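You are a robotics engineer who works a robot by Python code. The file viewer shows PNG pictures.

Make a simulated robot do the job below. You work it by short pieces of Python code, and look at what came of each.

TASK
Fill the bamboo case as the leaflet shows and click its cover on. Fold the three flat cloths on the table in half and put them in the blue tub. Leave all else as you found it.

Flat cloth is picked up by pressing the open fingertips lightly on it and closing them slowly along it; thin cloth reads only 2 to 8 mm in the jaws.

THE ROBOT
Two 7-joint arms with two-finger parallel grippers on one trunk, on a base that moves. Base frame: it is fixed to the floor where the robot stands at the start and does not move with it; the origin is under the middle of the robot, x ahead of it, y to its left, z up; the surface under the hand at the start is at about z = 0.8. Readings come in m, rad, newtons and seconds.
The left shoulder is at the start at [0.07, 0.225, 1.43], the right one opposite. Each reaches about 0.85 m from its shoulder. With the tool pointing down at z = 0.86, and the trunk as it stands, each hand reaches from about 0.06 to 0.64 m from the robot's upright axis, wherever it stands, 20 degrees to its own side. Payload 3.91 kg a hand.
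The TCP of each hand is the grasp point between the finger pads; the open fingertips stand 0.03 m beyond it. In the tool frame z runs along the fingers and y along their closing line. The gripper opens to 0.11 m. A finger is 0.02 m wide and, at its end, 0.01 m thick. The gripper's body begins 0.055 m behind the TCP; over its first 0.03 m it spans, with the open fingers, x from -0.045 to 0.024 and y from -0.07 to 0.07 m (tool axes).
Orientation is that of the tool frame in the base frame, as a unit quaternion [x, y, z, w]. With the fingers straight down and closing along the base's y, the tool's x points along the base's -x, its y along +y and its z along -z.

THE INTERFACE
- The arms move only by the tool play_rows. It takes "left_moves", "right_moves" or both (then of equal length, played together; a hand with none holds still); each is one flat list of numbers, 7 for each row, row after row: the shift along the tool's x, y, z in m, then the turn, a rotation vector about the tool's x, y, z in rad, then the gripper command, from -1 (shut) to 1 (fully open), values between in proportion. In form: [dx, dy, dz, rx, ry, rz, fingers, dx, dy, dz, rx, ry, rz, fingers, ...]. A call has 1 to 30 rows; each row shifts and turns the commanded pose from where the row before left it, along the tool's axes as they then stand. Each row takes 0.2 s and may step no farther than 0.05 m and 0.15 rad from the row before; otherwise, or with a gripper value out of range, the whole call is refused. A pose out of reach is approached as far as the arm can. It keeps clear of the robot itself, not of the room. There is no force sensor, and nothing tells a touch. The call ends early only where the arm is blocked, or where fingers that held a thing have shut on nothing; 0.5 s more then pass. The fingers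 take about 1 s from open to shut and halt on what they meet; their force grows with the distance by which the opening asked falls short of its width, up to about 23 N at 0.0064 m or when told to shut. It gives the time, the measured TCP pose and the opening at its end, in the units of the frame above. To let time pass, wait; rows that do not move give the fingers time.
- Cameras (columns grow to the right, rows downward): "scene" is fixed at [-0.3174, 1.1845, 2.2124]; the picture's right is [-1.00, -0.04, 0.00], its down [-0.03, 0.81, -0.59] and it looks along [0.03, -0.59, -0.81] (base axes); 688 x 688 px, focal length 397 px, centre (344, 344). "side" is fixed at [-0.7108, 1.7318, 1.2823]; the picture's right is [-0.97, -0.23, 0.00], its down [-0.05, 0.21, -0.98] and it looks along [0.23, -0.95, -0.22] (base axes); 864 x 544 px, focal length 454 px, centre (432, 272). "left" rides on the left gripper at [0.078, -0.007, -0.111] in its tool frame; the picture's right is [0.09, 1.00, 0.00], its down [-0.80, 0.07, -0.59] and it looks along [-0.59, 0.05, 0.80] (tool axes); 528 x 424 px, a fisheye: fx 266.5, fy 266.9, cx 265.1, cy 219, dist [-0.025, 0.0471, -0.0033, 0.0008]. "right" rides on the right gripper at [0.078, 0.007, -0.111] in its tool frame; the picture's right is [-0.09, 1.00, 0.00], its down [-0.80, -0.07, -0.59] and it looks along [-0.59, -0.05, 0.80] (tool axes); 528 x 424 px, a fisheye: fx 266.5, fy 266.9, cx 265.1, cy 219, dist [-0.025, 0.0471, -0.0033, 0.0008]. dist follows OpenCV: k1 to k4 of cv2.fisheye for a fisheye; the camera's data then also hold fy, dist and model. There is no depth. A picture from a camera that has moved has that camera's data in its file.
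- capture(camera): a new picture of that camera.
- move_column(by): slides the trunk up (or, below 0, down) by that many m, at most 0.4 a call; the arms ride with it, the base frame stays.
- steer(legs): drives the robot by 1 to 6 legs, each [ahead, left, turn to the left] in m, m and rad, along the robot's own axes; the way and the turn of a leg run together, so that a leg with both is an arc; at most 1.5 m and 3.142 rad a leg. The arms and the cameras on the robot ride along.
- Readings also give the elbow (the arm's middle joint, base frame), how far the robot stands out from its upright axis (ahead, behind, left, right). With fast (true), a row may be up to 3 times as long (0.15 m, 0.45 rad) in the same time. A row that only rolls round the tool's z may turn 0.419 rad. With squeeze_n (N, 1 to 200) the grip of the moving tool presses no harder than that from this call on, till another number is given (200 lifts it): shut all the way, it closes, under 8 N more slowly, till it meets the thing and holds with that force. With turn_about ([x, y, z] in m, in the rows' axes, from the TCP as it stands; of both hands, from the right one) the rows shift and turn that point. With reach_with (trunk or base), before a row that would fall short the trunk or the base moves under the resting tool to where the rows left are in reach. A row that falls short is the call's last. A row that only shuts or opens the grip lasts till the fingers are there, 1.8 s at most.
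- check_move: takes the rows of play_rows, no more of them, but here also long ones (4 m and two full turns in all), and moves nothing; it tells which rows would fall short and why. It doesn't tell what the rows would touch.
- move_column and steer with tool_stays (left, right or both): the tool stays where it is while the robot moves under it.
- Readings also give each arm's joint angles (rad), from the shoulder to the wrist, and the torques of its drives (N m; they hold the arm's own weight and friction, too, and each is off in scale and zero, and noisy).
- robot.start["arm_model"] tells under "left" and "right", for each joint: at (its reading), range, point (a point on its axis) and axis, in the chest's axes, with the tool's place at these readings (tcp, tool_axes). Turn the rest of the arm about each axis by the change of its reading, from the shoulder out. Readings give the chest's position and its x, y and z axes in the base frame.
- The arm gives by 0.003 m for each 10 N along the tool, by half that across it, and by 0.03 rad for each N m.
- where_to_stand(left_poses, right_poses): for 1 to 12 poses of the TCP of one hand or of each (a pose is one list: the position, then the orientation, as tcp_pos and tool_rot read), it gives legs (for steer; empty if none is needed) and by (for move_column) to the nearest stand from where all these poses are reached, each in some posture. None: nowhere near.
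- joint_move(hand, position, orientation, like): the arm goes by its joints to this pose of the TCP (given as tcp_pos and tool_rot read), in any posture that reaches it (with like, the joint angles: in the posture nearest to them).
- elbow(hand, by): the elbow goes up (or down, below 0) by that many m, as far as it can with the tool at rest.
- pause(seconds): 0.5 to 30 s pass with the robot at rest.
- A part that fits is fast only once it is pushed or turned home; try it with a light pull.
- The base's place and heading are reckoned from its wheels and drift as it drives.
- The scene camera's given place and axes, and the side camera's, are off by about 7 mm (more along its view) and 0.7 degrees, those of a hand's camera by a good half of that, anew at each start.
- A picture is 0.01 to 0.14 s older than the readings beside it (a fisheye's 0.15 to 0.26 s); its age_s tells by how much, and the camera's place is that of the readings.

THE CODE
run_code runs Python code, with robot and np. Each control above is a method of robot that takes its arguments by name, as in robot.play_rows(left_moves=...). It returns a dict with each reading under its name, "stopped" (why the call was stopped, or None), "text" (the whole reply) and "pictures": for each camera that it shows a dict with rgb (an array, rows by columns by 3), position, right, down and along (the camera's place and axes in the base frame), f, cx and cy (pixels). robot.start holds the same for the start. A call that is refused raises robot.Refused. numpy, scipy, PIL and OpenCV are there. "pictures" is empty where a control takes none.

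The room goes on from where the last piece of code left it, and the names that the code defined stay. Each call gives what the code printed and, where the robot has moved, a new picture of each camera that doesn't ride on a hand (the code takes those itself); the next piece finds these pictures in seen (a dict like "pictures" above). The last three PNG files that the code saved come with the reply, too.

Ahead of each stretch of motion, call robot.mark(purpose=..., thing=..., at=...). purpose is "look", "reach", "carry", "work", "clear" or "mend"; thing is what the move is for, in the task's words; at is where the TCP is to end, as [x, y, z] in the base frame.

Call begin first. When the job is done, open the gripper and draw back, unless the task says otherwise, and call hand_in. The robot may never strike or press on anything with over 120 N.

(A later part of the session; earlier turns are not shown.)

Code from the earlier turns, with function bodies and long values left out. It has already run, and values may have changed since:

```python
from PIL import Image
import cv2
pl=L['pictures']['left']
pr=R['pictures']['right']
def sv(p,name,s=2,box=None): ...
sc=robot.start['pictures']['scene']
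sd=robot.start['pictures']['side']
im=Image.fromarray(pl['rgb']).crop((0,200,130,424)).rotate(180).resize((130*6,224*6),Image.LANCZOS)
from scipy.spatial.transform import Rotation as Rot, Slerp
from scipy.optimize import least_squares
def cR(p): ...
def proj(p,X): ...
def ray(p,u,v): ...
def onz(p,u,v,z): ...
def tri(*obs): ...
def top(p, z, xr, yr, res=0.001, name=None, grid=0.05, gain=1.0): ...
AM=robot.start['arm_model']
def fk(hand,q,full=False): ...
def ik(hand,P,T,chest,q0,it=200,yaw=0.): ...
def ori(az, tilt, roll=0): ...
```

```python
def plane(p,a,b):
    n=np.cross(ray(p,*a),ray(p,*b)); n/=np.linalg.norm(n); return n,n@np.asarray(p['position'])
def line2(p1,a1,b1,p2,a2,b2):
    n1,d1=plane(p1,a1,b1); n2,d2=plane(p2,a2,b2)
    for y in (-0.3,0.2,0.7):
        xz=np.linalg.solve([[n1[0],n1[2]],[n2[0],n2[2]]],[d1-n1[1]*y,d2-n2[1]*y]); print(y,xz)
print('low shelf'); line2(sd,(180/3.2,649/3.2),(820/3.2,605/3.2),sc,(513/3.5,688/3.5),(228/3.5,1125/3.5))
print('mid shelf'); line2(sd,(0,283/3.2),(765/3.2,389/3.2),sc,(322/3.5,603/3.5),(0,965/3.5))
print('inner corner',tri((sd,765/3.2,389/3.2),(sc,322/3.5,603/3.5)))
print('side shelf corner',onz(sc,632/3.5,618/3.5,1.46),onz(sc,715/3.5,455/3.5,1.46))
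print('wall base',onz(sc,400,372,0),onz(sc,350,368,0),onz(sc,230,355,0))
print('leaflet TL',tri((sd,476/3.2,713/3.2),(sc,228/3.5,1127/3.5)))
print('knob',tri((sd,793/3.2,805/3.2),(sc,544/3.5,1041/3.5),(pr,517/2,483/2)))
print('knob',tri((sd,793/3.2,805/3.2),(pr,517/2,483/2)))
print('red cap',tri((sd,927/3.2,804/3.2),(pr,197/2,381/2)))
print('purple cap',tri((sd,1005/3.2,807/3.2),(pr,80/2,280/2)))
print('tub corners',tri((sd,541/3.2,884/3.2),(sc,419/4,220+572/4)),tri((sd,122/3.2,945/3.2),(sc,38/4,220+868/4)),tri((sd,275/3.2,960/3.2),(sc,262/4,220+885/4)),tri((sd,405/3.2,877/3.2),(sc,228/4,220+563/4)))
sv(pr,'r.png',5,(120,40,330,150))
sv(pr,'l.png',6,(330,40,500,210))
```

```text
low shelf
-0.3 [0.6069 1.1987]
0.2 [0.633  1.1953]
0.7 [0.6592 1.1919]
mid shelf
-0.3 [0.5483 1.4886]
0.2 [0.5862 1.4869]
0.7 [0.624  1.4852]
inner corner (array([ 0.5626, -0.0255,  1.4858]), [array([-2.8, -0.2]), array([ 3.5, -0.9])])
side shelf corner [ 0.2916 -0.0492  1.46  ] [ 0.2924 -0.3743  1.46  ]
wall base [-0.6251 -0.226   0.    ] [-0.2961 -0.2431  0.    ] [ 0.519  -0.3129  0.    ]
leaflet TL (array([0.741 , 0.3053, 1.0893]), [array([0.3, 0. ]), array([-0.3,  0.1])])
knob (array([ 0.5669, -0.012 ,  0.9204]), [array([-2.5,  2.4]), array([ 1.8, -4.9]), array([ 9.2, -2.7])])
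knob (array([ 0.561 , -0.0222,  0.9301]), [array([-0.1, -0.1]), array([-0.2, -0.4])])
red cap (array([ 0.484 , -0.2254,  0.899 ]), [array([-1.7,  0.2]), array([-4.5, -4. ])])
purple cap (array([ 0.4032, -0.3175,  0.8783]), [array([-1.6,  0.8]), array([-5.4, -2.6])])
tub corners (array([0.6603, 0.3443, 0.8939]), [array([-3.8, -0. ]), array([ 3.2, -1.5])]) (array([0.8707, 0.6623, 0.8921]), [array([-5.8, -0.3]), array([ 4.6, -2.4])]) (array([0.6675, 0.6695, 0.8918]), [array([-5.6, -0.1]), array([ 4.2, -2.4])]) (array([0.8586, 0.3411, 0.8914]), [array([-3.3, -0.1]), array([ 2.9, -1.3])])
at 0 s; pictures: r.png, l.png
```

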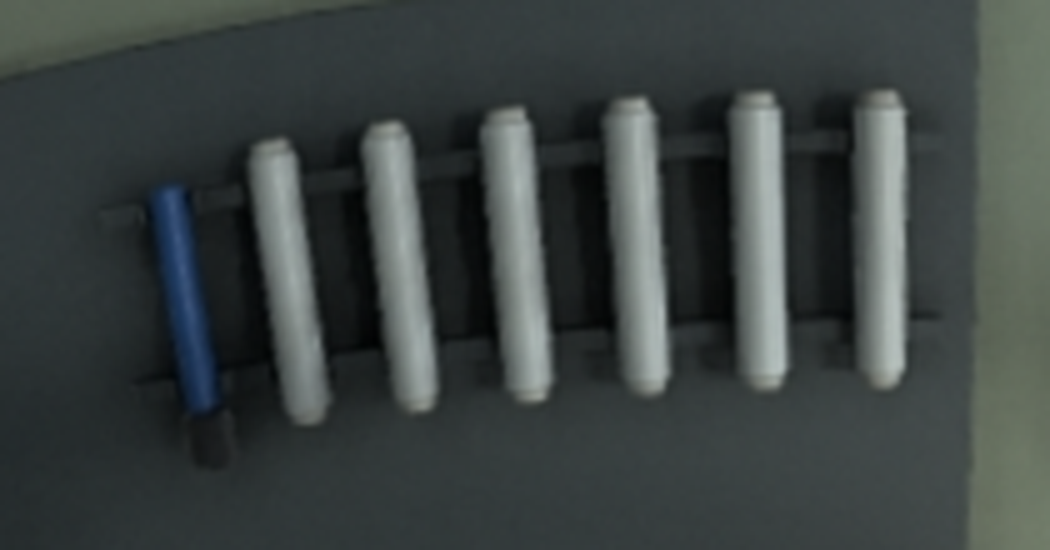

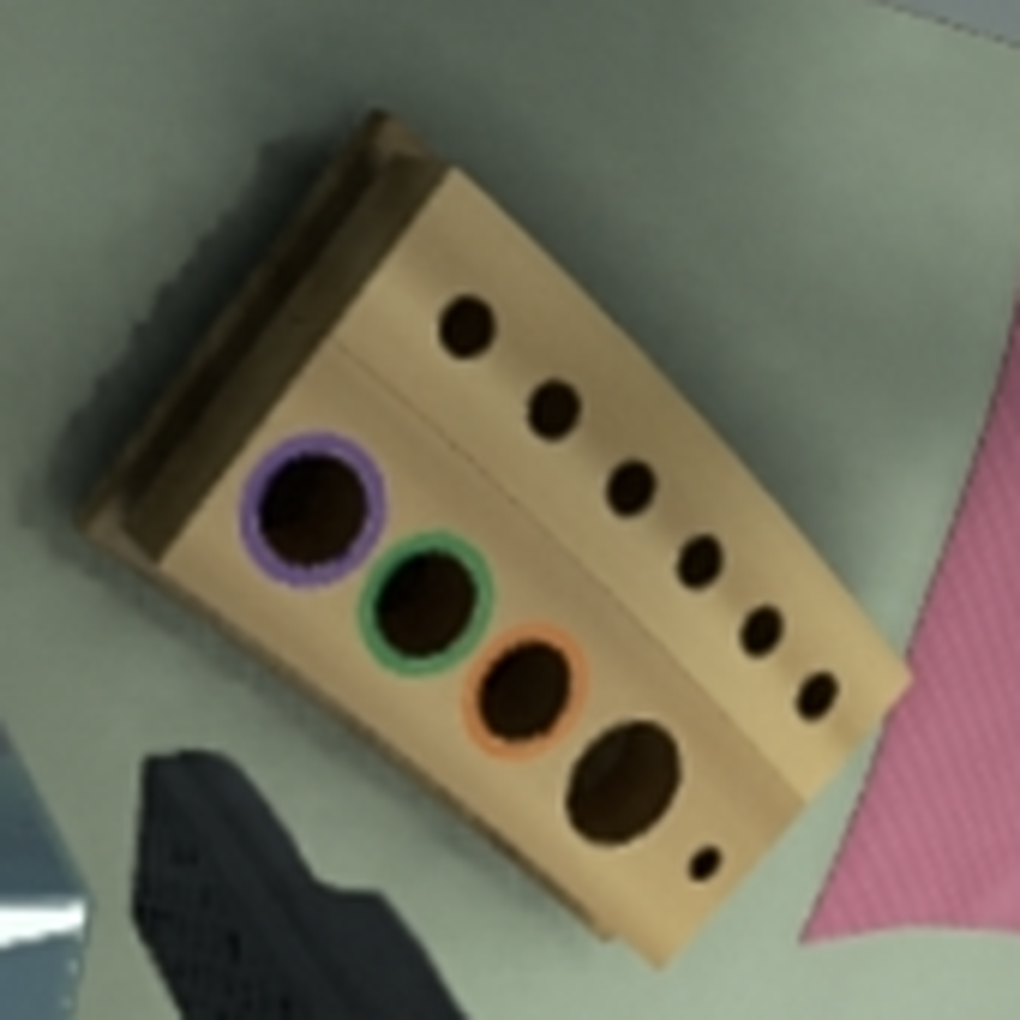

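```python
qR=np.array(robot.start['right_joint angles']); qL=np.array(robot.start['left_joint angles'])
tests={'wick+':([0.374,0.035,0.835],ori(0,45)),'wick-':([0.374,-0.115,0.835],ori(0,45)),
'h6':([0.497,0.283,0.895],ori(55,45,180)),'h1':([0.411,0.160,0.895],ori(55,45,180)),
'h6 90':([0.509,0.279,0.895],ori(90,45,180)),'h1 90':([0.423,0.156,0.895],ori(90,45,180)),
'green':([0.575,-0.32,0.89],ori(-60,30)),'purple':([0.40,-0.305,0.89],ori(-60,30)),
'big':([0.533,0.243,0.91],ori(0,30)),'big-35':([0.533,0.243,0.91],ori(-35,25)),'cover':([0.49,0.225,0.95],ori(-35,0))}
for dy,dz in ((0,0.1),(0.15,0.08),(0.15,0.15),(0.2,0.12)):
    print(dy,dz)
    for k,(P,T) in tests.items():
        best=None
        for j7 in (-2.5,0,2.5):
            q0=qR.copy(); q0[6]=j7
            q,e=ik('right',P,T,[0.0045,dy,1.43-dz],q0)
            if best is None or e<best[1]-1e-4: best=(q,e)
        q,e=best
        print('  ',k,np.round(q,2),round(e,4),np.round(fk('right',q,True)[2][3]+[0,dy,1.43-dz],2))
```

```text
0 0.1
   wick+ [-0.53 -0.37 -0.59  1.61  0.69 -0.27 -0.41] 0.0 [-0.06 -0.11  1.08]
   wick- [-0.7  -0.37 -0.16  1.92  0.21 -0.42 -0.45] 0.0 [-0.1  -0.11  1.1 ]
   h6 [ 0.46 -0.35 -0.87  0.91 -0.17 -0.66 -2.97] 0.0 [ 0.2  -0.11  1.09]
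   h1 [ 0.12  0.09 -0.89  1.61 -0.23 -0.81 -2.92] 0.0 [ 0.11 -0.24  1.03]
   h6 90 [ 1.16 -0.37 -2.02  0.54 -0.37  0.41 -1.96] 0.0057 [ 0.31 -0.1   1.21]
   h1 90 [ 0.37 -0.01 -0.64  1.28 -1.07 -0.61 -2.97] 0.0 [ 0.19 -0.21  1.06]
   green [ 1.36  0.57 -1.94  1.21 -1.15 -0.52 -2.97] 0.0 [ 0.32 -0.37  1.27]
   purple [ 1.13  0.88 -1.76  1.86 -1.44 -0.88 -2.56] 0.0001 [ 0.25 -0.45  1.24]
   big [ 0.78 -0.37 -1.22  0.8  -0.28 -1.14  1.51] 0.0236 [ 0.26 -0.1   1.14]
   big-35 [ 0.74 -0.37 -1.13  0.84 -0.27 -1.33  1.97] 0.0634 [ 0.26 -0.1   1.13]
   cover [ 1.09 -0.37 -1.19  0.68 -1.29 -0.67  2.97] 0.0475 [ 0.31 -0.1   1.21]
0.15 0.08
   wick+ [-0.67 -0.37 -0.13  1.85  0.18 -0.38 -0.43] 0.0 [-0.09  0.03  1.12]
   wick- [-0.55 -0.37  0.42  1.89 -0.37 -0.52 -0.26] 0.0 [-0.07  0.02  1.1 ]
   h6 [ 0.24 -0.   -0.67  1.35 -0.42 -0.71 -2.97] 0.0 [ 0.15 -0.06  1.06]
   h1 [-0.11  0.32 -0.51  1.81 -0.58 -0.67 -2.88] 0.0 [ 0.05 -0.16  1.06]
   h6 90 [ 0.71  0.02 -0.84  0.87 -1.02 -0.26 -2.97] 0.0 [ 0.27 -0.07  1.13]
   h1 90 [ 0.27  0.31 -0.49  1.45 -1.24 -0.41 -2.97] 0.0 [ 0.16 -0.16  1.08]
   green [ 0.33  0.28  0.01  1.17  0.45 -1.18  0.54] 0.0 [ 0.18 -0.16  1.08]
   purple [-0.26  0.19  0.17  1.81  0.6  -1.21  0.36] 0.0 [ 0.01 -0.14  1.06]
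   big [ 0.3  -0.37 -0.73  1.12  0.89 -1.01 -0.11] 0.0 [0.16 0.04 1.09]
   big-35 [ 0.59 -0.32 -1.03  0.87  0.67 -1.45  0.97] 0.0 [0.23 0.03 1.12]
   cover [ 1.39 -0.14 -1.81  0.97 -1.3  -0.03 -2.97] 0.0001 [ 0.35 -0.02  1.29]
0.15 0.15
   wick+ [-0.75 -0.37 -0.25  2.08  0.31 -0.52 -0.52] 0.0 [-0.11  0.04  1.06]
   wick- [-0.63 -0.37  0.36  2.13 -0.39 -0.68 -0.17] 0.0 [-0.08  0.03  1.04]
   h6 [ 0.2  -0.07 -0.56  1.54 -0.53 -0.92 -2.96] 0.0 [ 0.14 -0.05  0.99]
   h1 [-0.11  0.25 -0.39  1.99 -0.82 -0.84 -2.73] 0.0 [ 0.05 -0.14  0.99]
   h6 90 [ 0.61 -0.07 -0.47  1.05 -1.25 -0.61 -2.97] 0.0 [ 0.25 -0.05  1.05]
   h1 90 [ 0.3   0.29 -0.4   1.63 -1.44 -0.47 -2.75] 0.0 [ 0.17 -0.15  1.01]
   green [ 0.33  0.35 -0.03  1.35  0.52 -1.38  0.49] 0.0 [ 0.18 -0.18  1.02]
   purple [-0.29  0.35  0.13  1.99  0.65 -1.44  0.41] 0.0 [ 0.01 -0.18  1.01]
   big [ 0.39 -0.37 -0.82  1.23  1.17 -1.19 -0.32] 0.0 [0.18 0.05 1.03]
   big-35 [ 1.35 -0.37 -1.74  0.73 -1.43 -0.5  -2.97] 0.0001 [0.33 0.05 1.22]
   cover [ 1.49 -0.09 -1.69  1.08 -1.44 -0.02 -2.92] 0.0 [ 0.36 -0.03  1.25]
0.2 0.12
   wick+ [-0.72 -0.37 -0.02  2.03  0.06 -0.52 -0.4 ] 0.0 [-0.1   0.08  1.09]
   wick- [-0.48 -0.37  0.62  1.99 -0.61 -0.64 -0.15] 0.0 [-0.05  0.07  1.05]
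   h6 [ 0.14  0.02 -0.47  1.56 -0.62 -0.83 -2.96] 0.0 [ 0.13 -0.02  1.02]
   h1 [-0.16  0.38 -0.32  1.96 -0.82 -0.67 -2.74] 0.0 [ 0.04 -0.13  1.03]
   h6 90 [ 0.6   0.08 -0.55  1.08 -1.23 -0.45 -2.97] 0.0 [ 0.25 -0.04  1.07]
   h1 90 [ 0.24  0.36 -0.32  1.58 -1.44 -0.41 -2.89] 0.0 [ 0.15 -0.13  1.04]
   green [ 0.36  0.33  0.12  1.2   0.39 -1.23  0.46] 0.0 [ 0.18 -0.13  1.05]
   purple [-0.2   0.17  0.36  1.85  0.49 -1.29  0.27] 0.0 [ 0.03 -0.08  1.02]
   big [ 0.23 -0.37 -0.63  1.34  1.1  -1.05 -0.47] 0.0 [0.15 0.09 1.05]
   big-35 [ 1.28 -0.17 -1.7   0.93 -1.41 -0.61 -2.97] 0.0 [0.34 0.04 1.22]
   cover [ 1.39  0.07 -1.64  1.2  -1.43 -0.14 -2.97] 0.0001 [ 0.36 -0.03  1.26]
at 0 s; pictures: none, as the robot has not moved
```

```python
from scipy.optimize import minimize
def ikm(hand,P,T,chest,q0):
    # ik with the largest joint margin
    q,e=ik(hand,P,T,chest,q0)
    if e>0.002: return q,e,-1
    rg=np.array(AM[hand]['range']); Pc=np.asarray(P)-np.asarray(chest)
    def con(x):
        p,t=fk(hand,x[:7]); return np.r_[p-Pc,0.2*Rot.from_matrix(t@T.T).as_rotvec()]
    r=minimize(lambda x:-x[7],np.r_[q,0],constraints=[{'type':'eq','fun':con},{'type':'ineq','fun':lambda x:np.r_[x[:7]-rg[:,0]-x[7],rg[:,1]-x[:7]-x[7]]}],method='SLSQP',options={'maxiter':40})
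    return r.x[:7],np.linalg.norm(con(r.x)),r.x[7]
ch=[0.0045,0.15,1.35]
for tilt in (35,45):
  for az in (55,80,100,120):
    s=''
    for h in ([0.509,0.30,0.875],[0.423,0.177,0.875]):
        T=ori(az,tilt,180); P=np.array(h)-0.022*T[:,2]
        q,e,m=ikm('right',P,T,ch,np.array([0.2,0.2,-0.6,1.4,-0.5,-0.7,-2.8]))
        s+=' %s m=%.2f el=%s'%(np.round(q,2),m,np.round(fk('right',q,True)[2][3]+ch,2))
    print(tilt,az,s)
for a in (45,55):
  for y in (0.035,-0.115):
    for roll in (0,180):
        q,e,m=ikm('right',[0.374,y,0.835],ori(0,a,roll),ch,np.array([-0.5,0.2,0,1.8,0,-0.4,2.7 if roll else 0]))
        print(a,y,roll,np.round(q,2),round(m,2),np.round(fk('right',q,True)[2][3]+ch,2))
```

```text
35 55  [ 0.91  0.15 -1.48  1.24 -0.6  -0.5  -1.93] m=0.55 el=[ 0.31 -0.1   1.17] [ 0.41  0.56 -1.06  1.78 -0.62 -0.7  -2.27] m=0.73 el=[ 0.18 -0.22  1.11]
35 80  [ 1.04  0.1  -1.57  1.06 -0.72 -0.09 -2.22] m=0.50 el=[ 0.33 -0.09  1.2 ] [ 1.04  0.6  -1.71  1.67 -0.59 -0.17 -2.16] m=0.85 el=[ 0.29 -0.23  1.22]
35 100  [ 1.19 -0.05 -1.83  0.8  -0.74  0.35 -2.39] m=0.35 el=[ 0.35 -0.04  1.24] [ 1.23  0.49 -1.9   1.52 -0.62  0.15 -2.34] m=0.67 el=[ 0.33 -0.2   1.25]
35 120  [ 1.3  -0.28 -2.45  0.54 -0.29  0.92 -2.16] m=0.12 el=[0.34 0.02 1.26] [ 1.37  0.31 -2.09  1.34 -0.63  0.46 -2.53] m=0.47 el=[ 0.35 -0.15  1.28]
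45 55  [ 0.84  0.24 -1.53  1.33 -0.33 -0.43 -2.06] m=0.64 el=[ 0.29 -0.13  1.15] [ 0.52  0.69 -1.33  1.81 -0.26 -0.49 -2.3 ] m=0.71 el=[ 0.2  -0.25  1.14]
45 80  [ 0.99  0.19 -1.59  1.12 -0.53  0.03 -2.27] m=0.59 el=[ 0.32 -0.11  1.19] [ 1.02  0.67 -1.79  1.66 -0.35 -0.03 -2.23] m=0.77 el=[ 0.28 -0.25  1.22]
45 100  [ 1.16  0.02 -1.87  0.82 -0.56  0.5  -2.36] m=0.42 el=[ 0.34 -0.06  1.23] [ 1.19  0.54 -1.94  1.48 -0.45  0.31 -2.38] m=0.62 el=[ 0.32 -0.21  1.25]
45 120  [ 1.17 -0.28 -2.44  0.35 -0.11  1.1  -2.1 ] m=0.13 el=[0.33 0.02 1.23] [ 1.32  0.33 -2.12  1.26 -0.51  0.65 -2.56] m=0.45 el=[ 0.35 -0.16  1.27]
45 0.035 0 [-0.21  0.51 -0.96  1.81  0.76 -0.67  0.4 ] 0.71 [ 0.02 -0.21  1.08]
45 0.035 180 [-0.65 -0.23 -0.22  1.84  0.28 -0.4   2.83] 0.17 [-0.09 -0.    1.11]
45 -0.115 0 [-0.66  0.09  0.07  1.9  -0.09 -0.46  0.12] 0.5 [-0.1  -0.11  1.1 ]
45 -0.115 180 [-0.57 -0.32  0.37  1.89 -0.34 -0.51  2.92] 0.08 [-0.07  0.01  1.1 ]
55 0.035 0 [-0.4   0.35 -0.76  1.75  0.72 -0.33  0.23] 0.75 [-0.03 -0.17  1.08]
55 0.035 180 [-0.69 -0.25 -0.17  1.79  0.15 -0.14  2.85] 0.15 [-0.1   0.    1.11]
55 -0.115 0 [-0.69  0.06  0.08  1.84 -0.08 -0.2   0.08] 0.47 [-0.1  -0.1   1.11]
55 -0.115 180 [-0.59 -0.32  0.4   1.83 -0.41 -0.26  2.92] 0.08 [-0.07  0.01  1.1 ]
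at 0 s; pictures: none, as the robot has not moved
```

```python
from scipy.interpolate import PchipInterpolator
from scipy.spatial.transform import RotationSpline
ST={'last':robot.start}
CMD={}
def meas(h,r=None):
    r=r or ST['last']; return np.array(r[h+'_tcp_pos'],float),Rot.from_quat(r[h+'_tool_rot']).as_matrix()
def g_of(w): return float(np.clip(2*w/0.11-1,-1,1))
def sync(h,w=None):
    P,T=meas(h); CMD[h]=[P,T,CMD[h][2] if w is None else w]
sync('left',0.11); sync('right',0.11)
def rep(r,hands=('left','right')):
    ST['last']=r
    print('t',r['clock'],'stopped',r['stopped'],'chest',np.array(r['chest position']),'base',r['robot x, y, heading'])
    for h in hands:
        P,T=meas(h,r); Pc,Tc,_=CMD[h]
        print(' ',h,P,'err mm',np.round((P-Pc)*1e3,1),'rot err deg',np.round(np.degrees(Rot.from_matrix(T@Tc.T).as_rotvec()),2),'w',r[h+'_width'],'\n    q',np.array(r[h+'_joint angles']),'el',r[h+'_elbow'],'tau',r[h+'_joint torques'])
def path(start,wps,smooth=True):
    # wps: (P,T,width,nrows); None keeps the last value
    Ps=[start[0]];Ts=[start[1]];Ws=[start[2]];ts=[0]
    for P,T,w,n in wps:
        Ps.append(Ps[-1] if P is None else np.array(P,float)); Ts.append(Ts[-1] if T is None else T); Ws.append(Ws[-1] if w is None else w); ts.append(ts[-1]+n)
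    t=np.arange(1,ts[-1]+1)
    if smooth and len(ts)>2: PP=PchipInterpolator(ts,np.array(Ps))(t)
    else: PP=np.stack([np.interp(t,ts,np.array(Ps)[:,i]) for i in range(3)],1)
    TT=Slerp(ts,Rot.from_matrix(np.array(Ts)))(t).as_matrix()
    WW=np.interp(t,ts,Ws)
    return [[p,r,w] for p,r,w in zip(PP,TT,WW)]
def rows(start,pts):
    out=[];P,T=start[0],start[1]
    for p,t,w in pts:
        d=T.T@(p-P); r=Rot.from_matrix(T.T@t).as_rotvec()
        assert np.linalg.norm(d)<=0.0499 and np.linalg.norm(r)<=0.1499,('step',len(out)//7,np.linalg.norm(d),np.linalg.norm(r))
        out+=[float(x) for x in d]+[float(x) for x in r]+[g_of(w)]; P,T=p,t
    return out
def mk(left=None,right=None,smooth=True):
    pts={h:path(CMD[h],w,smooth) for h,w in (('left',left),('right',right)) if w}
    n=max(len(v) for v in pts.values())
    for h in pts: pts[h]+= [pts[h][-1]]*(n-len(pts[h]))
    return pts
def play(pts,**kw):
    n=len(next(iter(pts.values())))
    for h in pts: rows(CMD[h],pts[h])
    for i in range(0,n,30):
        a={h+'_moves':rows(CMD[h],pts[h][i:i+30]) for h in pts}
        r=robot.play_rows(**a,**kw)
        for h in pts: CMD[h]=list(pts[h][min(i+30,n)-1])
        if r['stopped']:
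            print(r['text']); break
    rep(r,tuple(pts)); return r
def go(left=None,right=None,smooth=True,**kw): return play(mk(left,right,smooth),**kw)
def chk(left=None,right=None,smooth=True):
    pts=mk(left,right,smooth)
    a={h+'_moves':rows(CMD[h],pts[h])[:210] for h in pts}
    print(robot.check_move(**a)['text'])
LOG=[]
def cap(h,n=1):
    ps=[robot.capture(camera=h)['pictures'][h] for _ in range(n)]
    p=dict(ps[-1]); p['rgb']=np.clip(np.mean([q['rgb'].astype(float) for q in ps],0)+0.5,0,255).astype(np.uint8)
    if h in('left','right'): p['hand']=h; p['tcp']=meas(h)
    LOG.append(p); return p
pl0=cap('left',6); pr0=cap('right',6)
robot.mark(purpose='reach',thing='stand at the bamboo case and its parts',at=[0.444,-0.004,1.043])
r=robot.steer(legs=[[0,0.15,0]],tool_stays='both'); rep(r)
r=robot.move_column(by=-0.08,tool_stays='both'); rep(r)
sync('left');sync('right')
pl1=cap('left',6); pr1=cap('right',6)
robot.mark(purpose='look',thing='leaflet',at=[0.50,0.0,1.06])
go(right=[([0.50,0.0,1.06],ori(0,45),None,7)])
pr2=cap('right',8)
Image.fromarray(pr2['rgb']).rotate(180).resize((1320,1060),Image.LANCZOS).save('r.png')
```

```text
t 0.8 stopped None chest [0.0043 0.0144 1.4301] base [0.0003, 0.0074, -0.002]
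  left [0.4316 0.4566 0.9867] err mm [-0.5  2.7 -0.7] rot err deg [-0.11 -0.    0.  ] w 0.1099 
    q [ 0.119  0.08   0.527  1.606  0.054 -1.747 -0.586] el [0.122, 0.268, 1.136] tau [10.19, 5.54, -0.87, 9.28, 0.22, -0.09, 0.14]
  right [ 0.4432 -0.0012  1.0434] err mm [-0.4  3.2  0.3] rot err deg [-0.11  0.    0.11] w 0.1099 
    q [ 0.176 -0.087 -0.525  1.696  0.044 -1.892  0.49 ] el [0.1391, -0.18, 1.14] tau [8.84, -3.38, 0.39, 10.52, -0.08, -0.03, -0.12]
t 1.5 stopped None chest [0.0045 0.0115 1.4301] base [0.0003, 0.0069, -0.002]
  left [0.4321 0.4547 0.9874] err mm [0.  0.8 0. ] rot err deg [-0.11 -0.    0.  ] w 0.1099 
    q [ 0.119  0.08   0.529  1.604  0.054 -1.747 -0.588] el [0.123, 0.268, 1.136] tau [10.42, 6.32, -0.62, 9.5, 0.23, -0.05, 0.2]
  right [ 0.4436 -0.0029  1.0435] err mm [0.  1.5 0.4] rot err deg [-0.11 -0.    0.  ] w 0.1099 
    q [ 0.178 -0.087 -0.527  1.695  0.044 -1.892  0.492] el [0.14, -0.18, 1.14] tau [8.76, -4.08, 0.08, 10.58, -0.02, 0.01, -0.11]
clock: 3.2
left_tcp_pos: [0.4318, 0.4544, 0.9875]
left_tool_rot: [0.0, 1.0, -0.001, -0.001]
left_width: 0.1099
left_joint angles: [0.119, 0.08, 0.525, 1.606, 0.056, -1.747, -0.586]
left_joint torques: [10.68, 6.57, 0.14, 9.08, 0.15, -0.03, 0.05]
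left_elbow: [0.122, 0.268, 1.136]
right_tcp_pos: [0.4869, 0.0024, 1.0562]
right_tool_rot: [0.002, 0.951, 0.004, 0.308]
right_width: 0.1099
right_joint angles: [0.387, 0.365, -1.049, 1.852, 0.195, -1.41, 0.899]
right_joint torques: [10.23, -0.44, 5.38, 9.46, 0.74, 0.69, -0.03]
right_elbow: [0.187, -0.307, 1.169]
right joints allow a turn about the tool's z of: [2.793, -6.283]
trunk travel left (down, up): [-0.925, 0.015]
robot x, y, heading: [0.0003, 0.0071, -0.002]
stands out: [0.51, 0.26, 0.52, 0.38]
chest position: [0.004, 0.012, 1.4301]
chest axes: [[1.0, 0.0, -0.0027], [0.0, 1.0, -0.0022], [0.0027, 0.0022, 1.0]]
stopped in row 7 (right hand): the arm was blocked; the commanded pose is now the measured one
t 3.2 stopped stopped in row 7 (right hand): the arm was blocked; the commanded pose is now the measured one chest [0.004  0.012  1.4301] base [0.0003, 0.0071, -0.002]
  right [0.4869 0.0024 1.0562] err mm [-13.1   2.4  -3.8] rot err deg [ 0.51  9.11 -0.04] w 0.1099 
    q [ 0.387  0.365 -1.049  1.852  0.195 -1.41   0.899] el [0.187, -0.307, 1.169] tau [10.23, -0.44, 5.38, 9.46, 0.74, 0.69, -0.03]
at 3 s; pictures: scene, side, r.png
```

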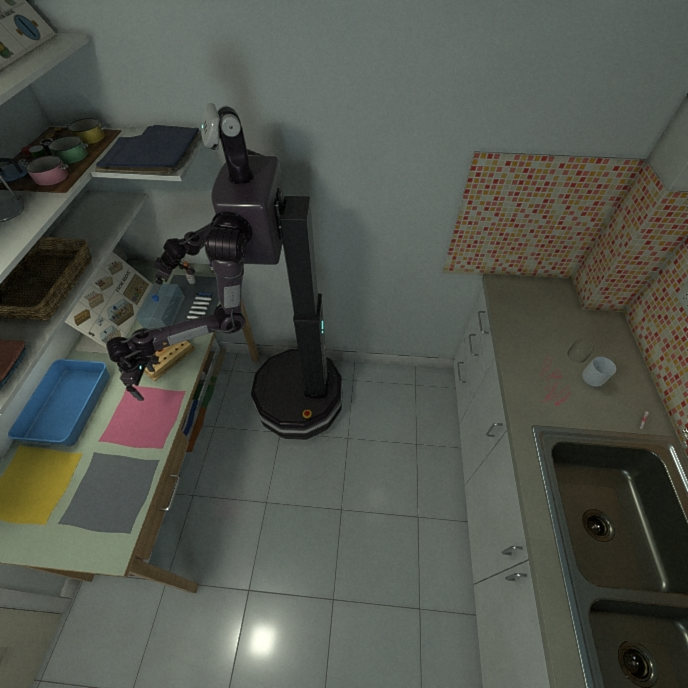

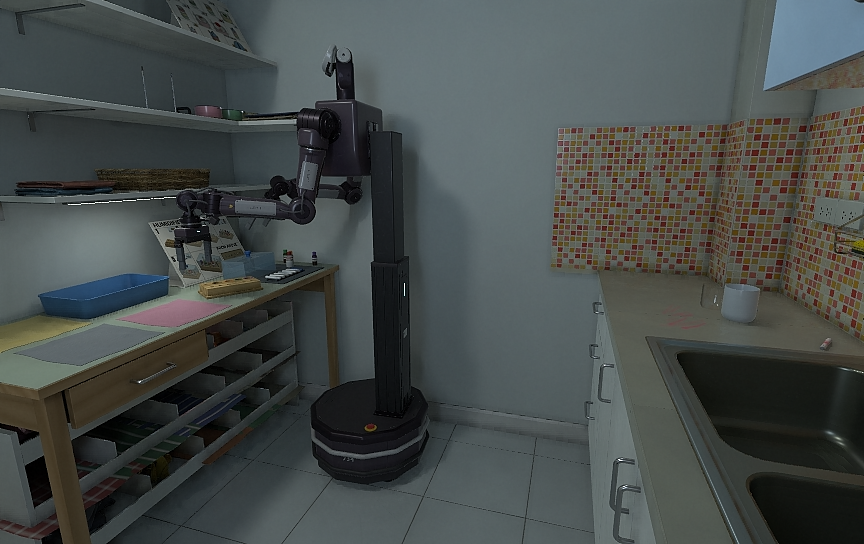

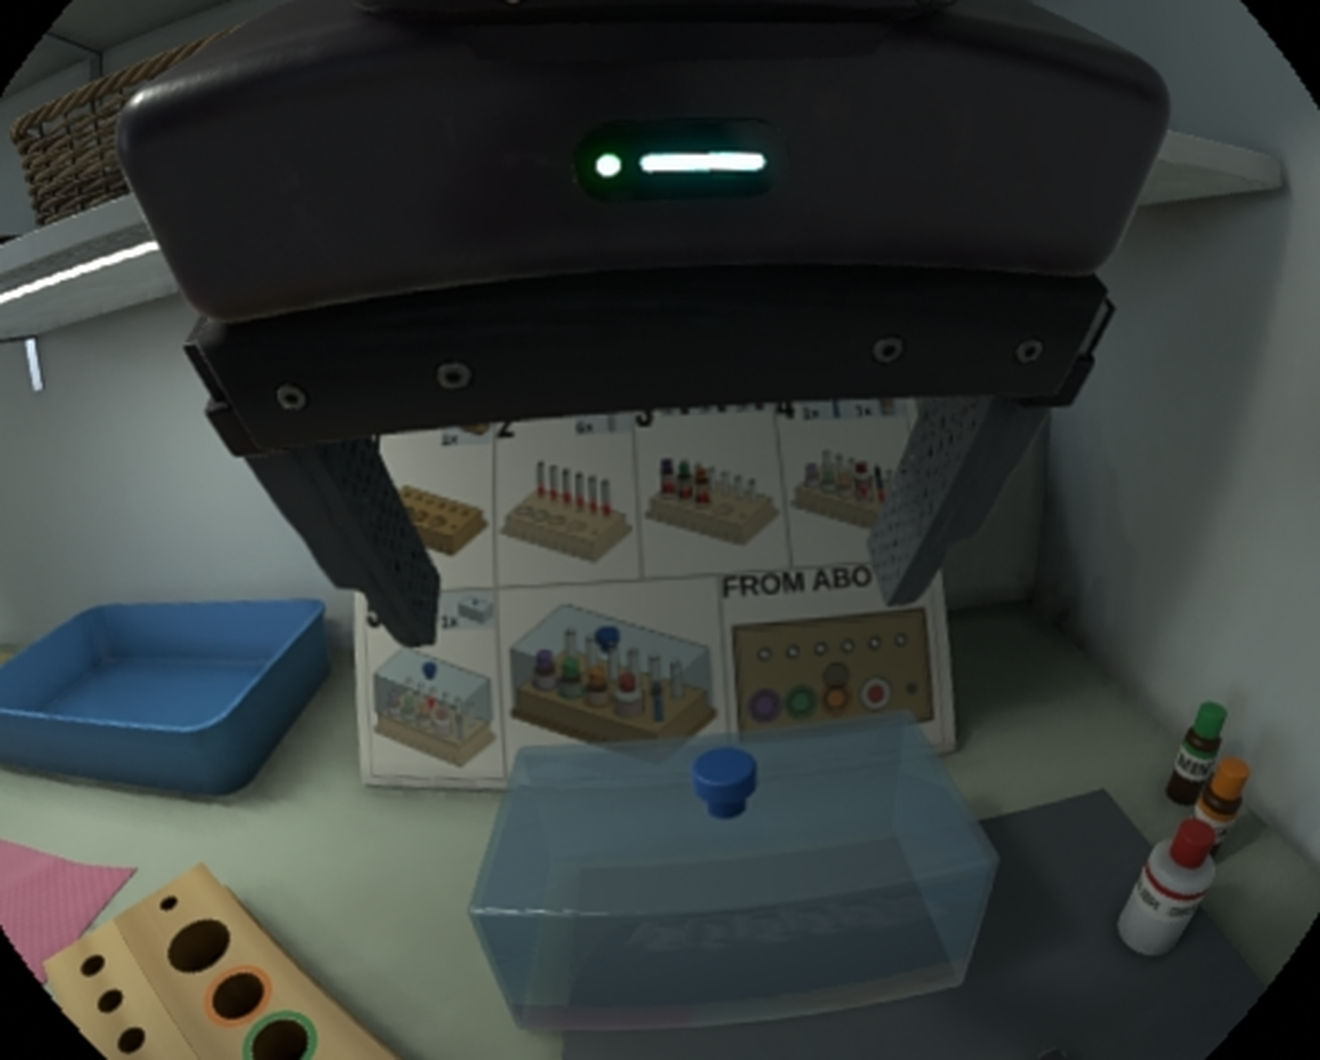

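```python
print(r['text'])
sync('right'); sync('left')
sv(seen['side'],'sd.png',6,(240,90,420,280))
im=Image.fromarray(pr2['rgb']).rotate(180).crop((135,150,390,325)); im=im.resize((255*6,175*6),Image.LANCZOS); 
Image.fromarray(np.clip(np.array(im)*1.6,0,255).astype(np.uint8)).save('r.png')
```

```text
clock: 1.5
left_tcp_pos: [0.4321, 0.4547, 0.9874]
left_tool_rot: [0.0, 1.0, -0.002, -0.001]
left_width: 0.1099
left_joint angles: [0.119, 0.08, 0.529, 1.604, 0.054, -1.747, -0.588]
left_joint torques: [10.42, 6.32, -0.62, 9.5, 0.23, -0.05, 0.2]
left_elbow: [0.123, 0.268, 1.136]
right_tcp_pos: [0.4436, -0.0029, 1.0435]
right_tool_rot: [0.0, 1.0, -0.002, -0.001]
right_width: 0.1099
right_joint angles: [0.178, -0.087, -0.527, 1.695, 0.044, -1.892, 0.492]
right_joint torques: [8.76, -4.08, 0.08, 10.58, -0.02, 0.01, -0.11]
right_elbow: [0.14, -0.18, 1.14]
right hand out of reach, approached as far as the arm can: row 1
trunk travel left (down, up): [-0.924, 0.016]
robot x, y, heading: [0.0003, 0.0069, -0.002]
stands out: [0.49, 0.26, 0.52, 0.28]
chest position: [0.0045, 0.0115, 1.4301]
chest axes: [[1.0, 0.0, -0.0031], [0.0, 1.0, -0.0019], [0.0031, 0.0019, 1.0]]
at 3 s; pictures: sd.png, r.png
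```

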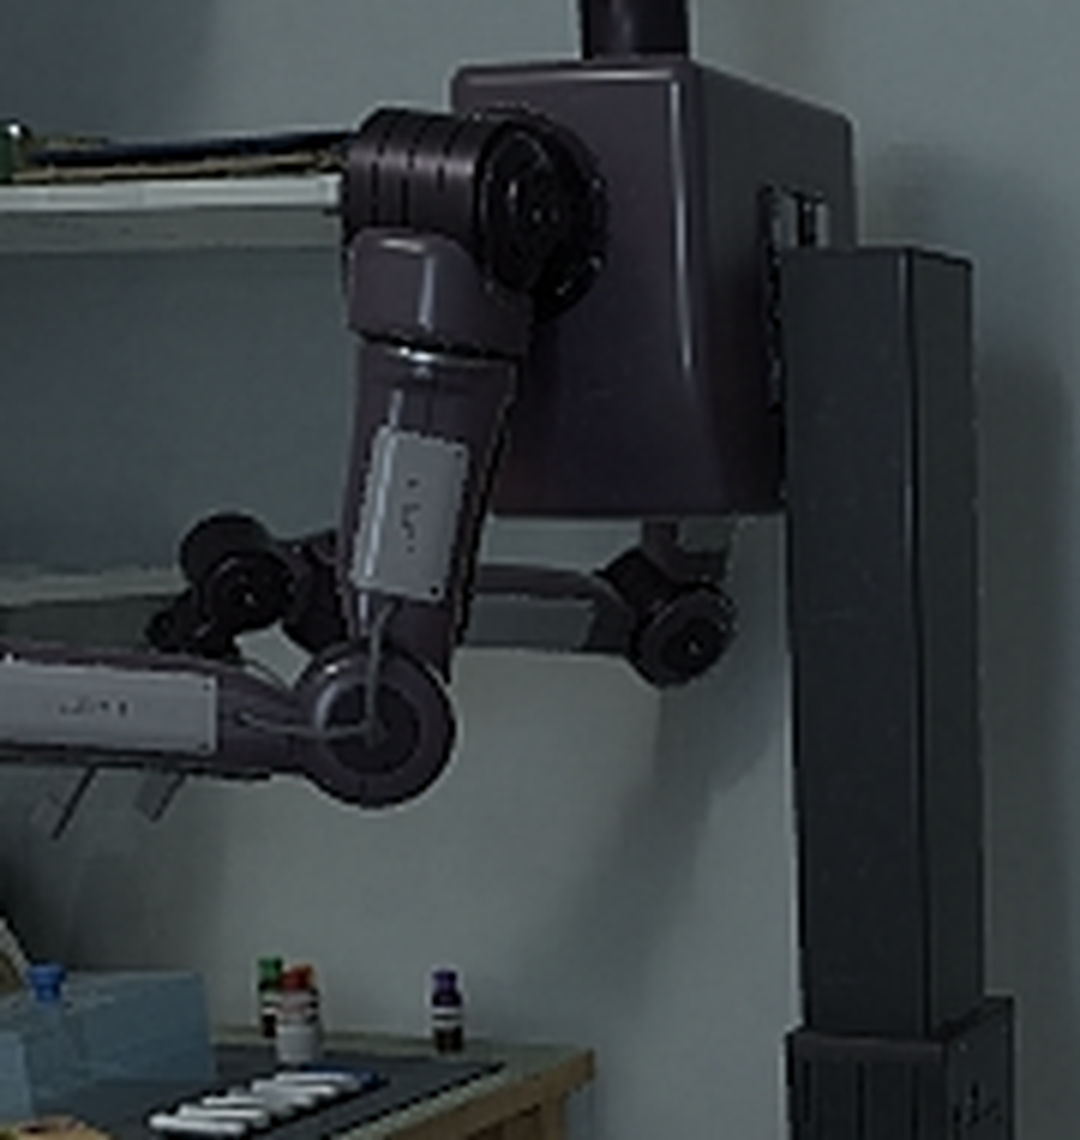

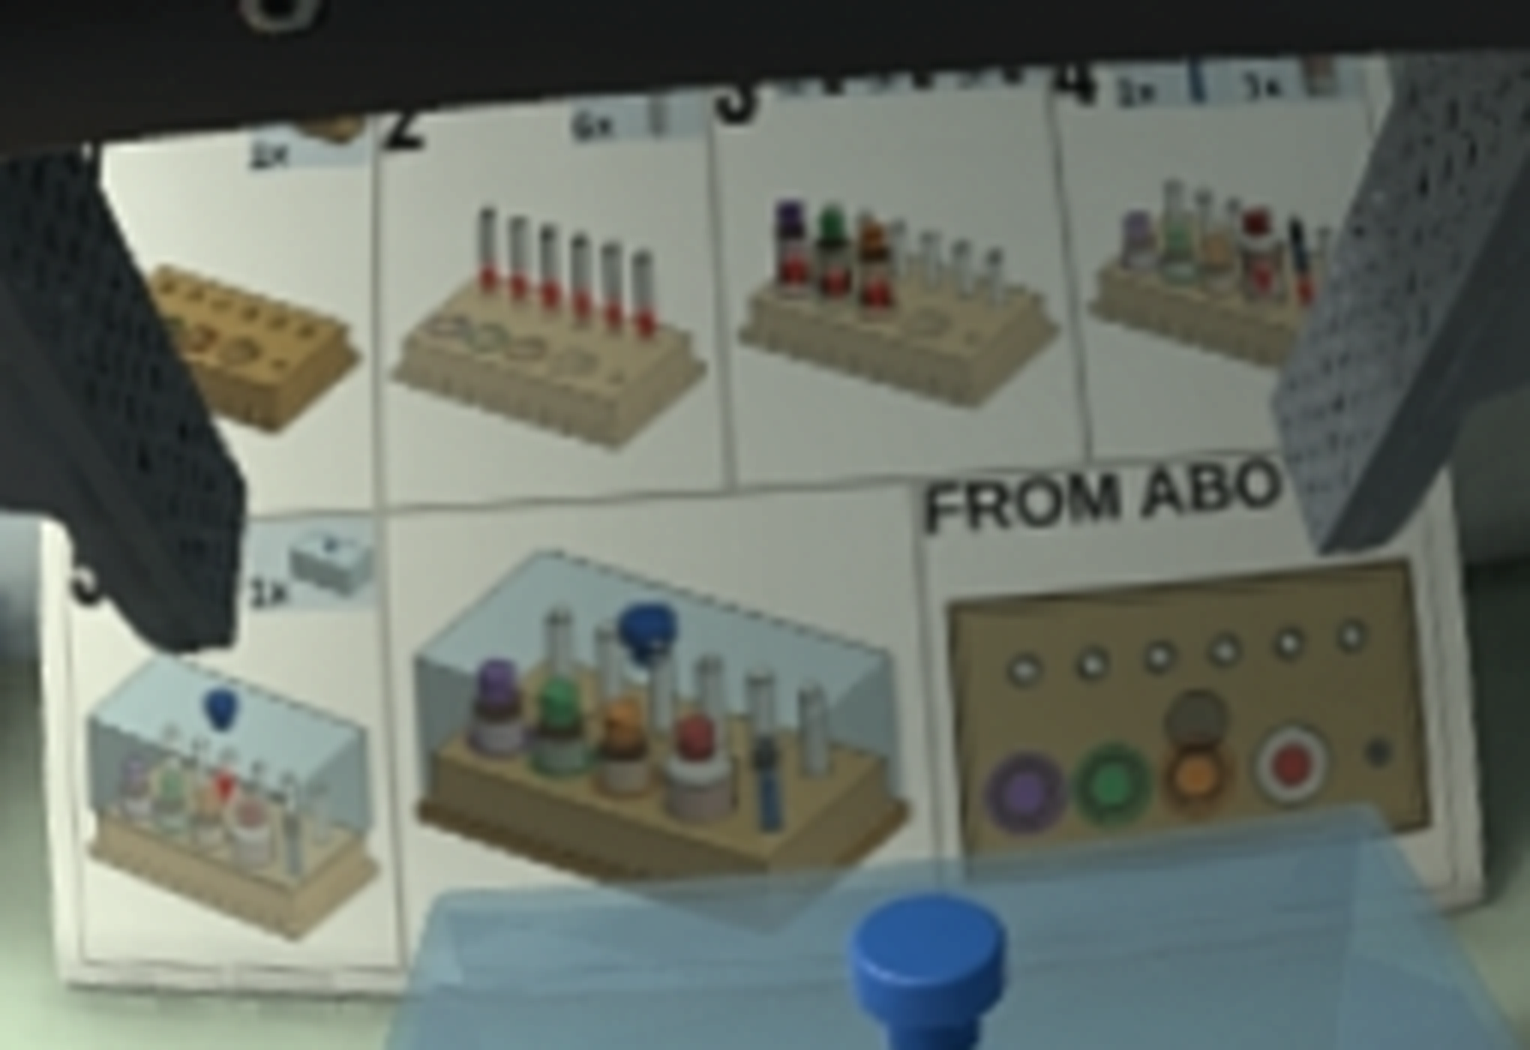

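```python
robot.mark(purpose='mend',thing='stand clear of the wall, at the bamboo case',at=[0.487,0.195,1.056])
r=robot.steer(legs=[[0,0.193,0]],tool_stays='left'); ST['last']=r; print(r['text'])
sync('left');sync('right')
pl3=cap('left',6); pr3=cap('right',8)
sv(pl3,'l.png')
Image.fromarray(pr3['rgb']).rotate(180).resize((1320,1060),Image.LANCZOS).save('r.png')
```

```text
clock: 4.5
left_tcp_pos: [0.4321, 0.451, 0.9883]
left_tool_rot: [0.0, 1.0, 0.0, -0.002]
left_width: 0.1099
left_joint angles: [0.087, 0.058, 0.478, 1.648, 0.066, -1.754, -0.548]
left_joint torques: [10.77, 5.92, 0.12, 8.7, 0.1, 0.16, 0.07]
left_elbow: [0.114, 0.282, 1.134]
right_tcp_pos: [0.4873, 0.0212, 1.056]
right_tool_rot: [0.002, 0.952, 0.004, 0.307]
right_width: 0.1099
right_joint angles: [0.387, 0.363, -1.049, 1.852, 0.195, -1.412, 0.899]
right_joint torques: [9.28, -2.33, 5.14, 9.27, 0.77, 0.53, -0.04]
right_elbow: [0.188, -0.285, 1.169]
trunk travel left (down, up): [-0.925, 0.015]
robot x, y, heading: [0.0002, 0.0323, -0.006]
stands out: [0.51, 0.26, 0.49, 0.39]
chest position: [0.0047, 0.0299, 1.4301]
chest axes: [[1.0, -0.0003, -0.0031], [0.0003, 1.0, 0.0006], [0.0031, -0.0006, 1.0]]
cut short: leg 1
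at 5 s; pictures: scene, side, l.png, r.png
```

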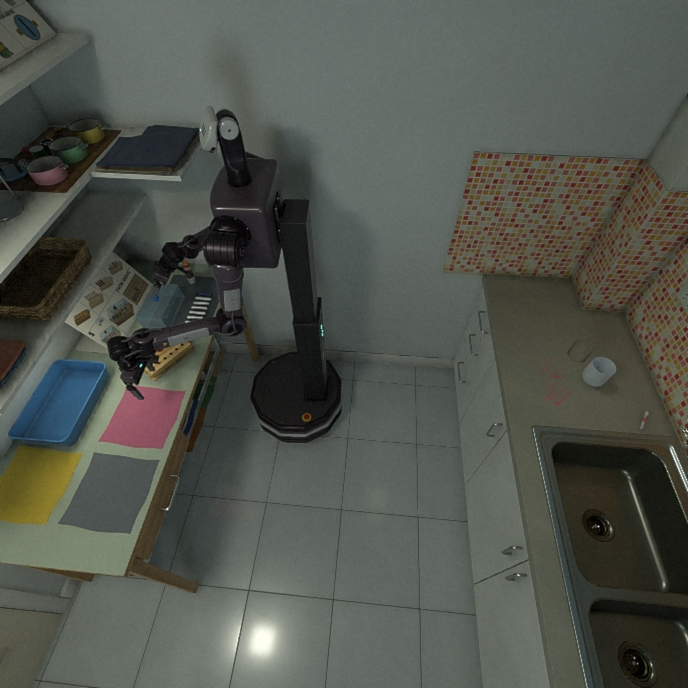

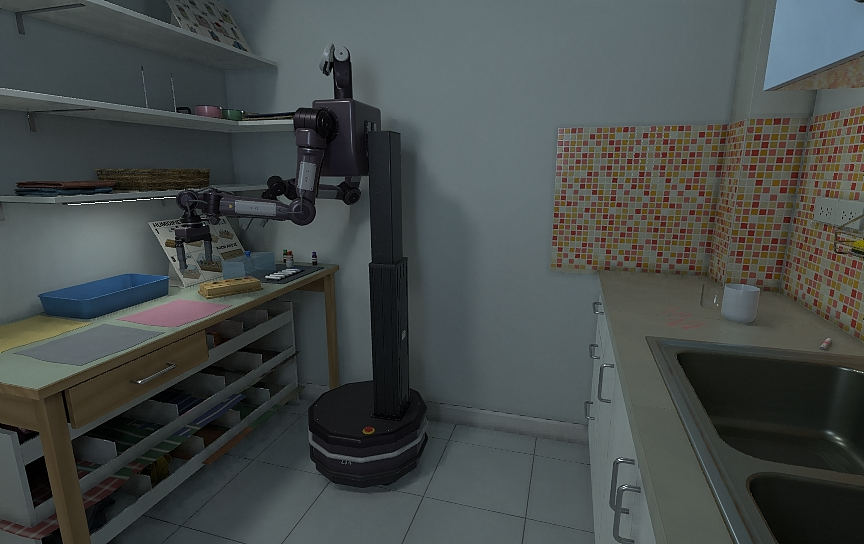

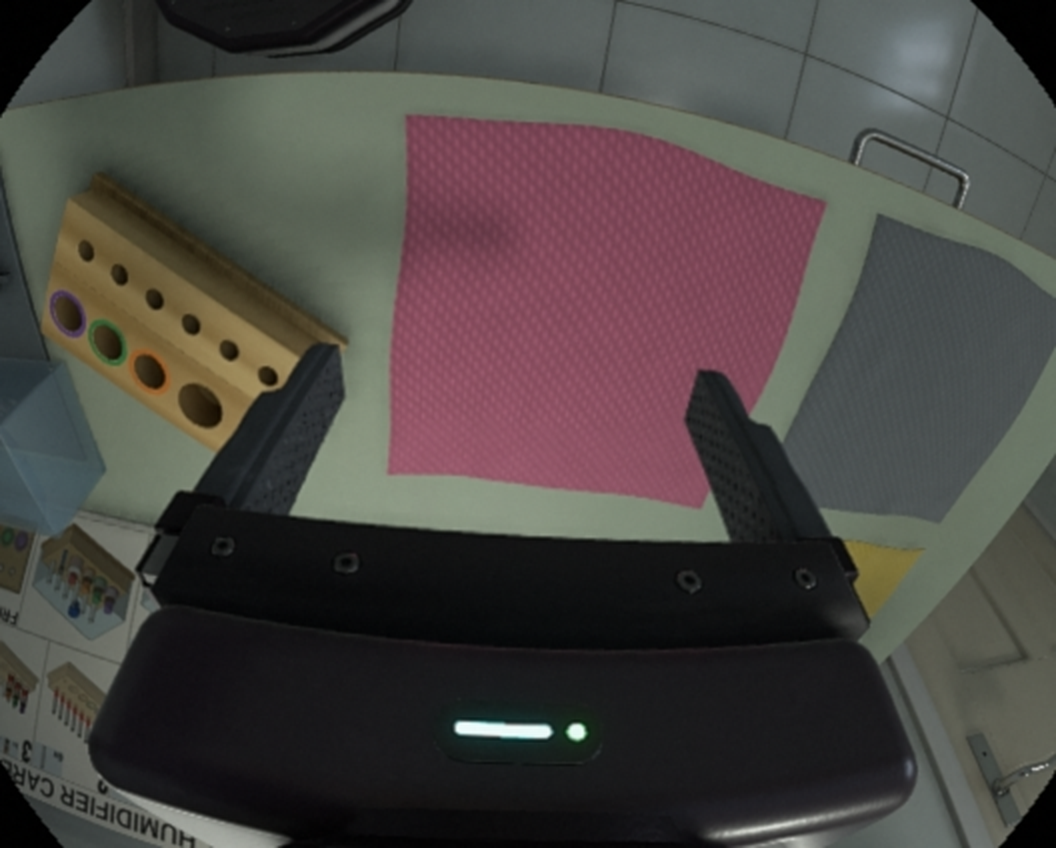

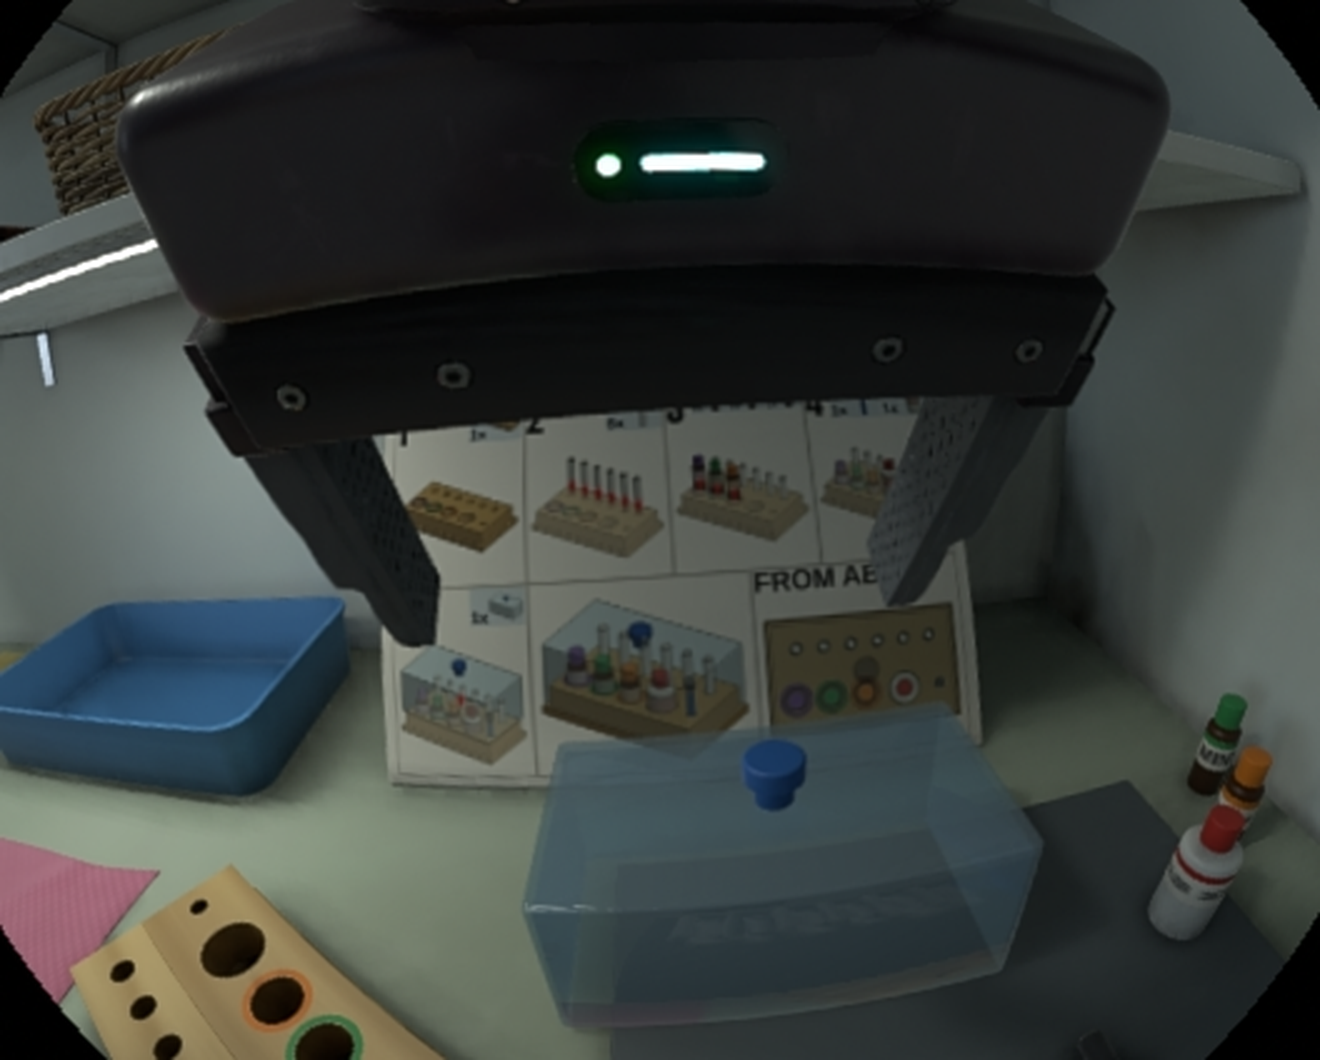

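```python
robot.mark(purpose='reach',thing='stand at the bamboo case and its parts',at=[0.487,0.19,0.966])
r=robot.steer(legs=[[0,0.168,0.006]]); ST['last']=r; print(r['text'])
sync('left');sync('right')
if r['stopped'] is None and 'cut short' not in r['text']:
    pr4=cap('right',8); pl4=cap('left',4)
    r=robot.move_column(by=-0.09); ST['last']=r; print(r['text'])
    sync('left');sync('right')
    pl5=cap('left',6); pr5=cap('right',8)
    sv(pl5,'l.png')
    Image.fromarray(pr4['rgb']).rotate(180).resize((1320,1060),Image.LANCZOS).save('r4.png')
    Image.fromarray(pr5['rgb']).rotate(180).resize((1320,1060),Image.LANCZOS).save('r.png')
```

```text
clock: 6.7
left_tcp_pos: [0.4289, 0.6285, 0.9874]
left_tool_rot: [-0.004, 1.0, -0.001, -0.001]
left_width: 0.1099
left_joint angles: [0.087, 0.058, 0.478, 1.648, 0.066, -1.752, -0.548]
left_joint torques: [9.91, 5.16, -0.67, 9.4, 0.25, -0.05, 0.16]
left_elbow: [0.112, 0.455, 1.134]
right_tcp_pos: [0.4874, 0.1993, 1.0563]
right_tool_rot: [-0.002, 0.952, 0.004, 0.307]
right_width: 0.1099
right_joint angles: [0.387, 0.363, -1.049, 1.854, 0.195, -1.412, 0.899]
right_joint torques: [8.99, -0.96, 5.87, 10.06, 0.56, 0.75, -0.11]
right_elbow: [0.191, -0.112, 1.169]
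trunk travel left (down, up): [-0.925, 0.015]
robot x, y, heading: [0.0016, 0.2028, 0.011]
stands out: [0.51, 0.26, 0.49, 0.38]
chest position: [0.0048, 0.2048, 1.4301]
chest axes: [[1.0, 0.0081, -0.0032], [-0.0081, 1.0, -0.0017], [0.0031, 0.0017, 1.0]]
clock: 8.4
left_tcp_pos: [0.4287, 0.6283, 0.8982]
left_tool_rot: [-0.004, 1.0, -0.001, -0.001]
left_width: 0.1099
left_joint angles: [0.089, 0.059, 0.478, 1.648, 0.072, -1.754, -0.552]
left_joint torques: [10.14, 5.15, -0.35, 8.59, 0.15, 0.15, 0.11]
left_elbow: [0.113, 0.455, 1.044]
right_tcp_pos: [0.4872, 0.1987, 0.9674]
right_tool_rot: [-0.002, 0.952, 0.005, 0.307]
right_width: 0.1099
right_joint angles: [0.389, 0.363, -1.047, 1.854, 0.188, -1.415, 0.904]
right_joint torques: [9.08, -1.15, 5.21, 9.08, 0.77, 0.76, -0.01]
right_elbow: [0.191, -0.111, 1.079]
trunk travel left (down, up): [-0.835, 0.105]
robot x, y, heading: [0.0016, 0.2026, 0.011]
stands out: [0.51, 0.26, 0.49, 0.38]
chest position: [0.0043, 0.2035, 1.3398]
chest axes: [[1.0, 0.0079, -0.003], [-0.0079, 1.0, -0.0009], [0.0029, 0.0009, 1.0]]
at 8 s; pictures: scene, side, l.png, r4.png, r.png
```

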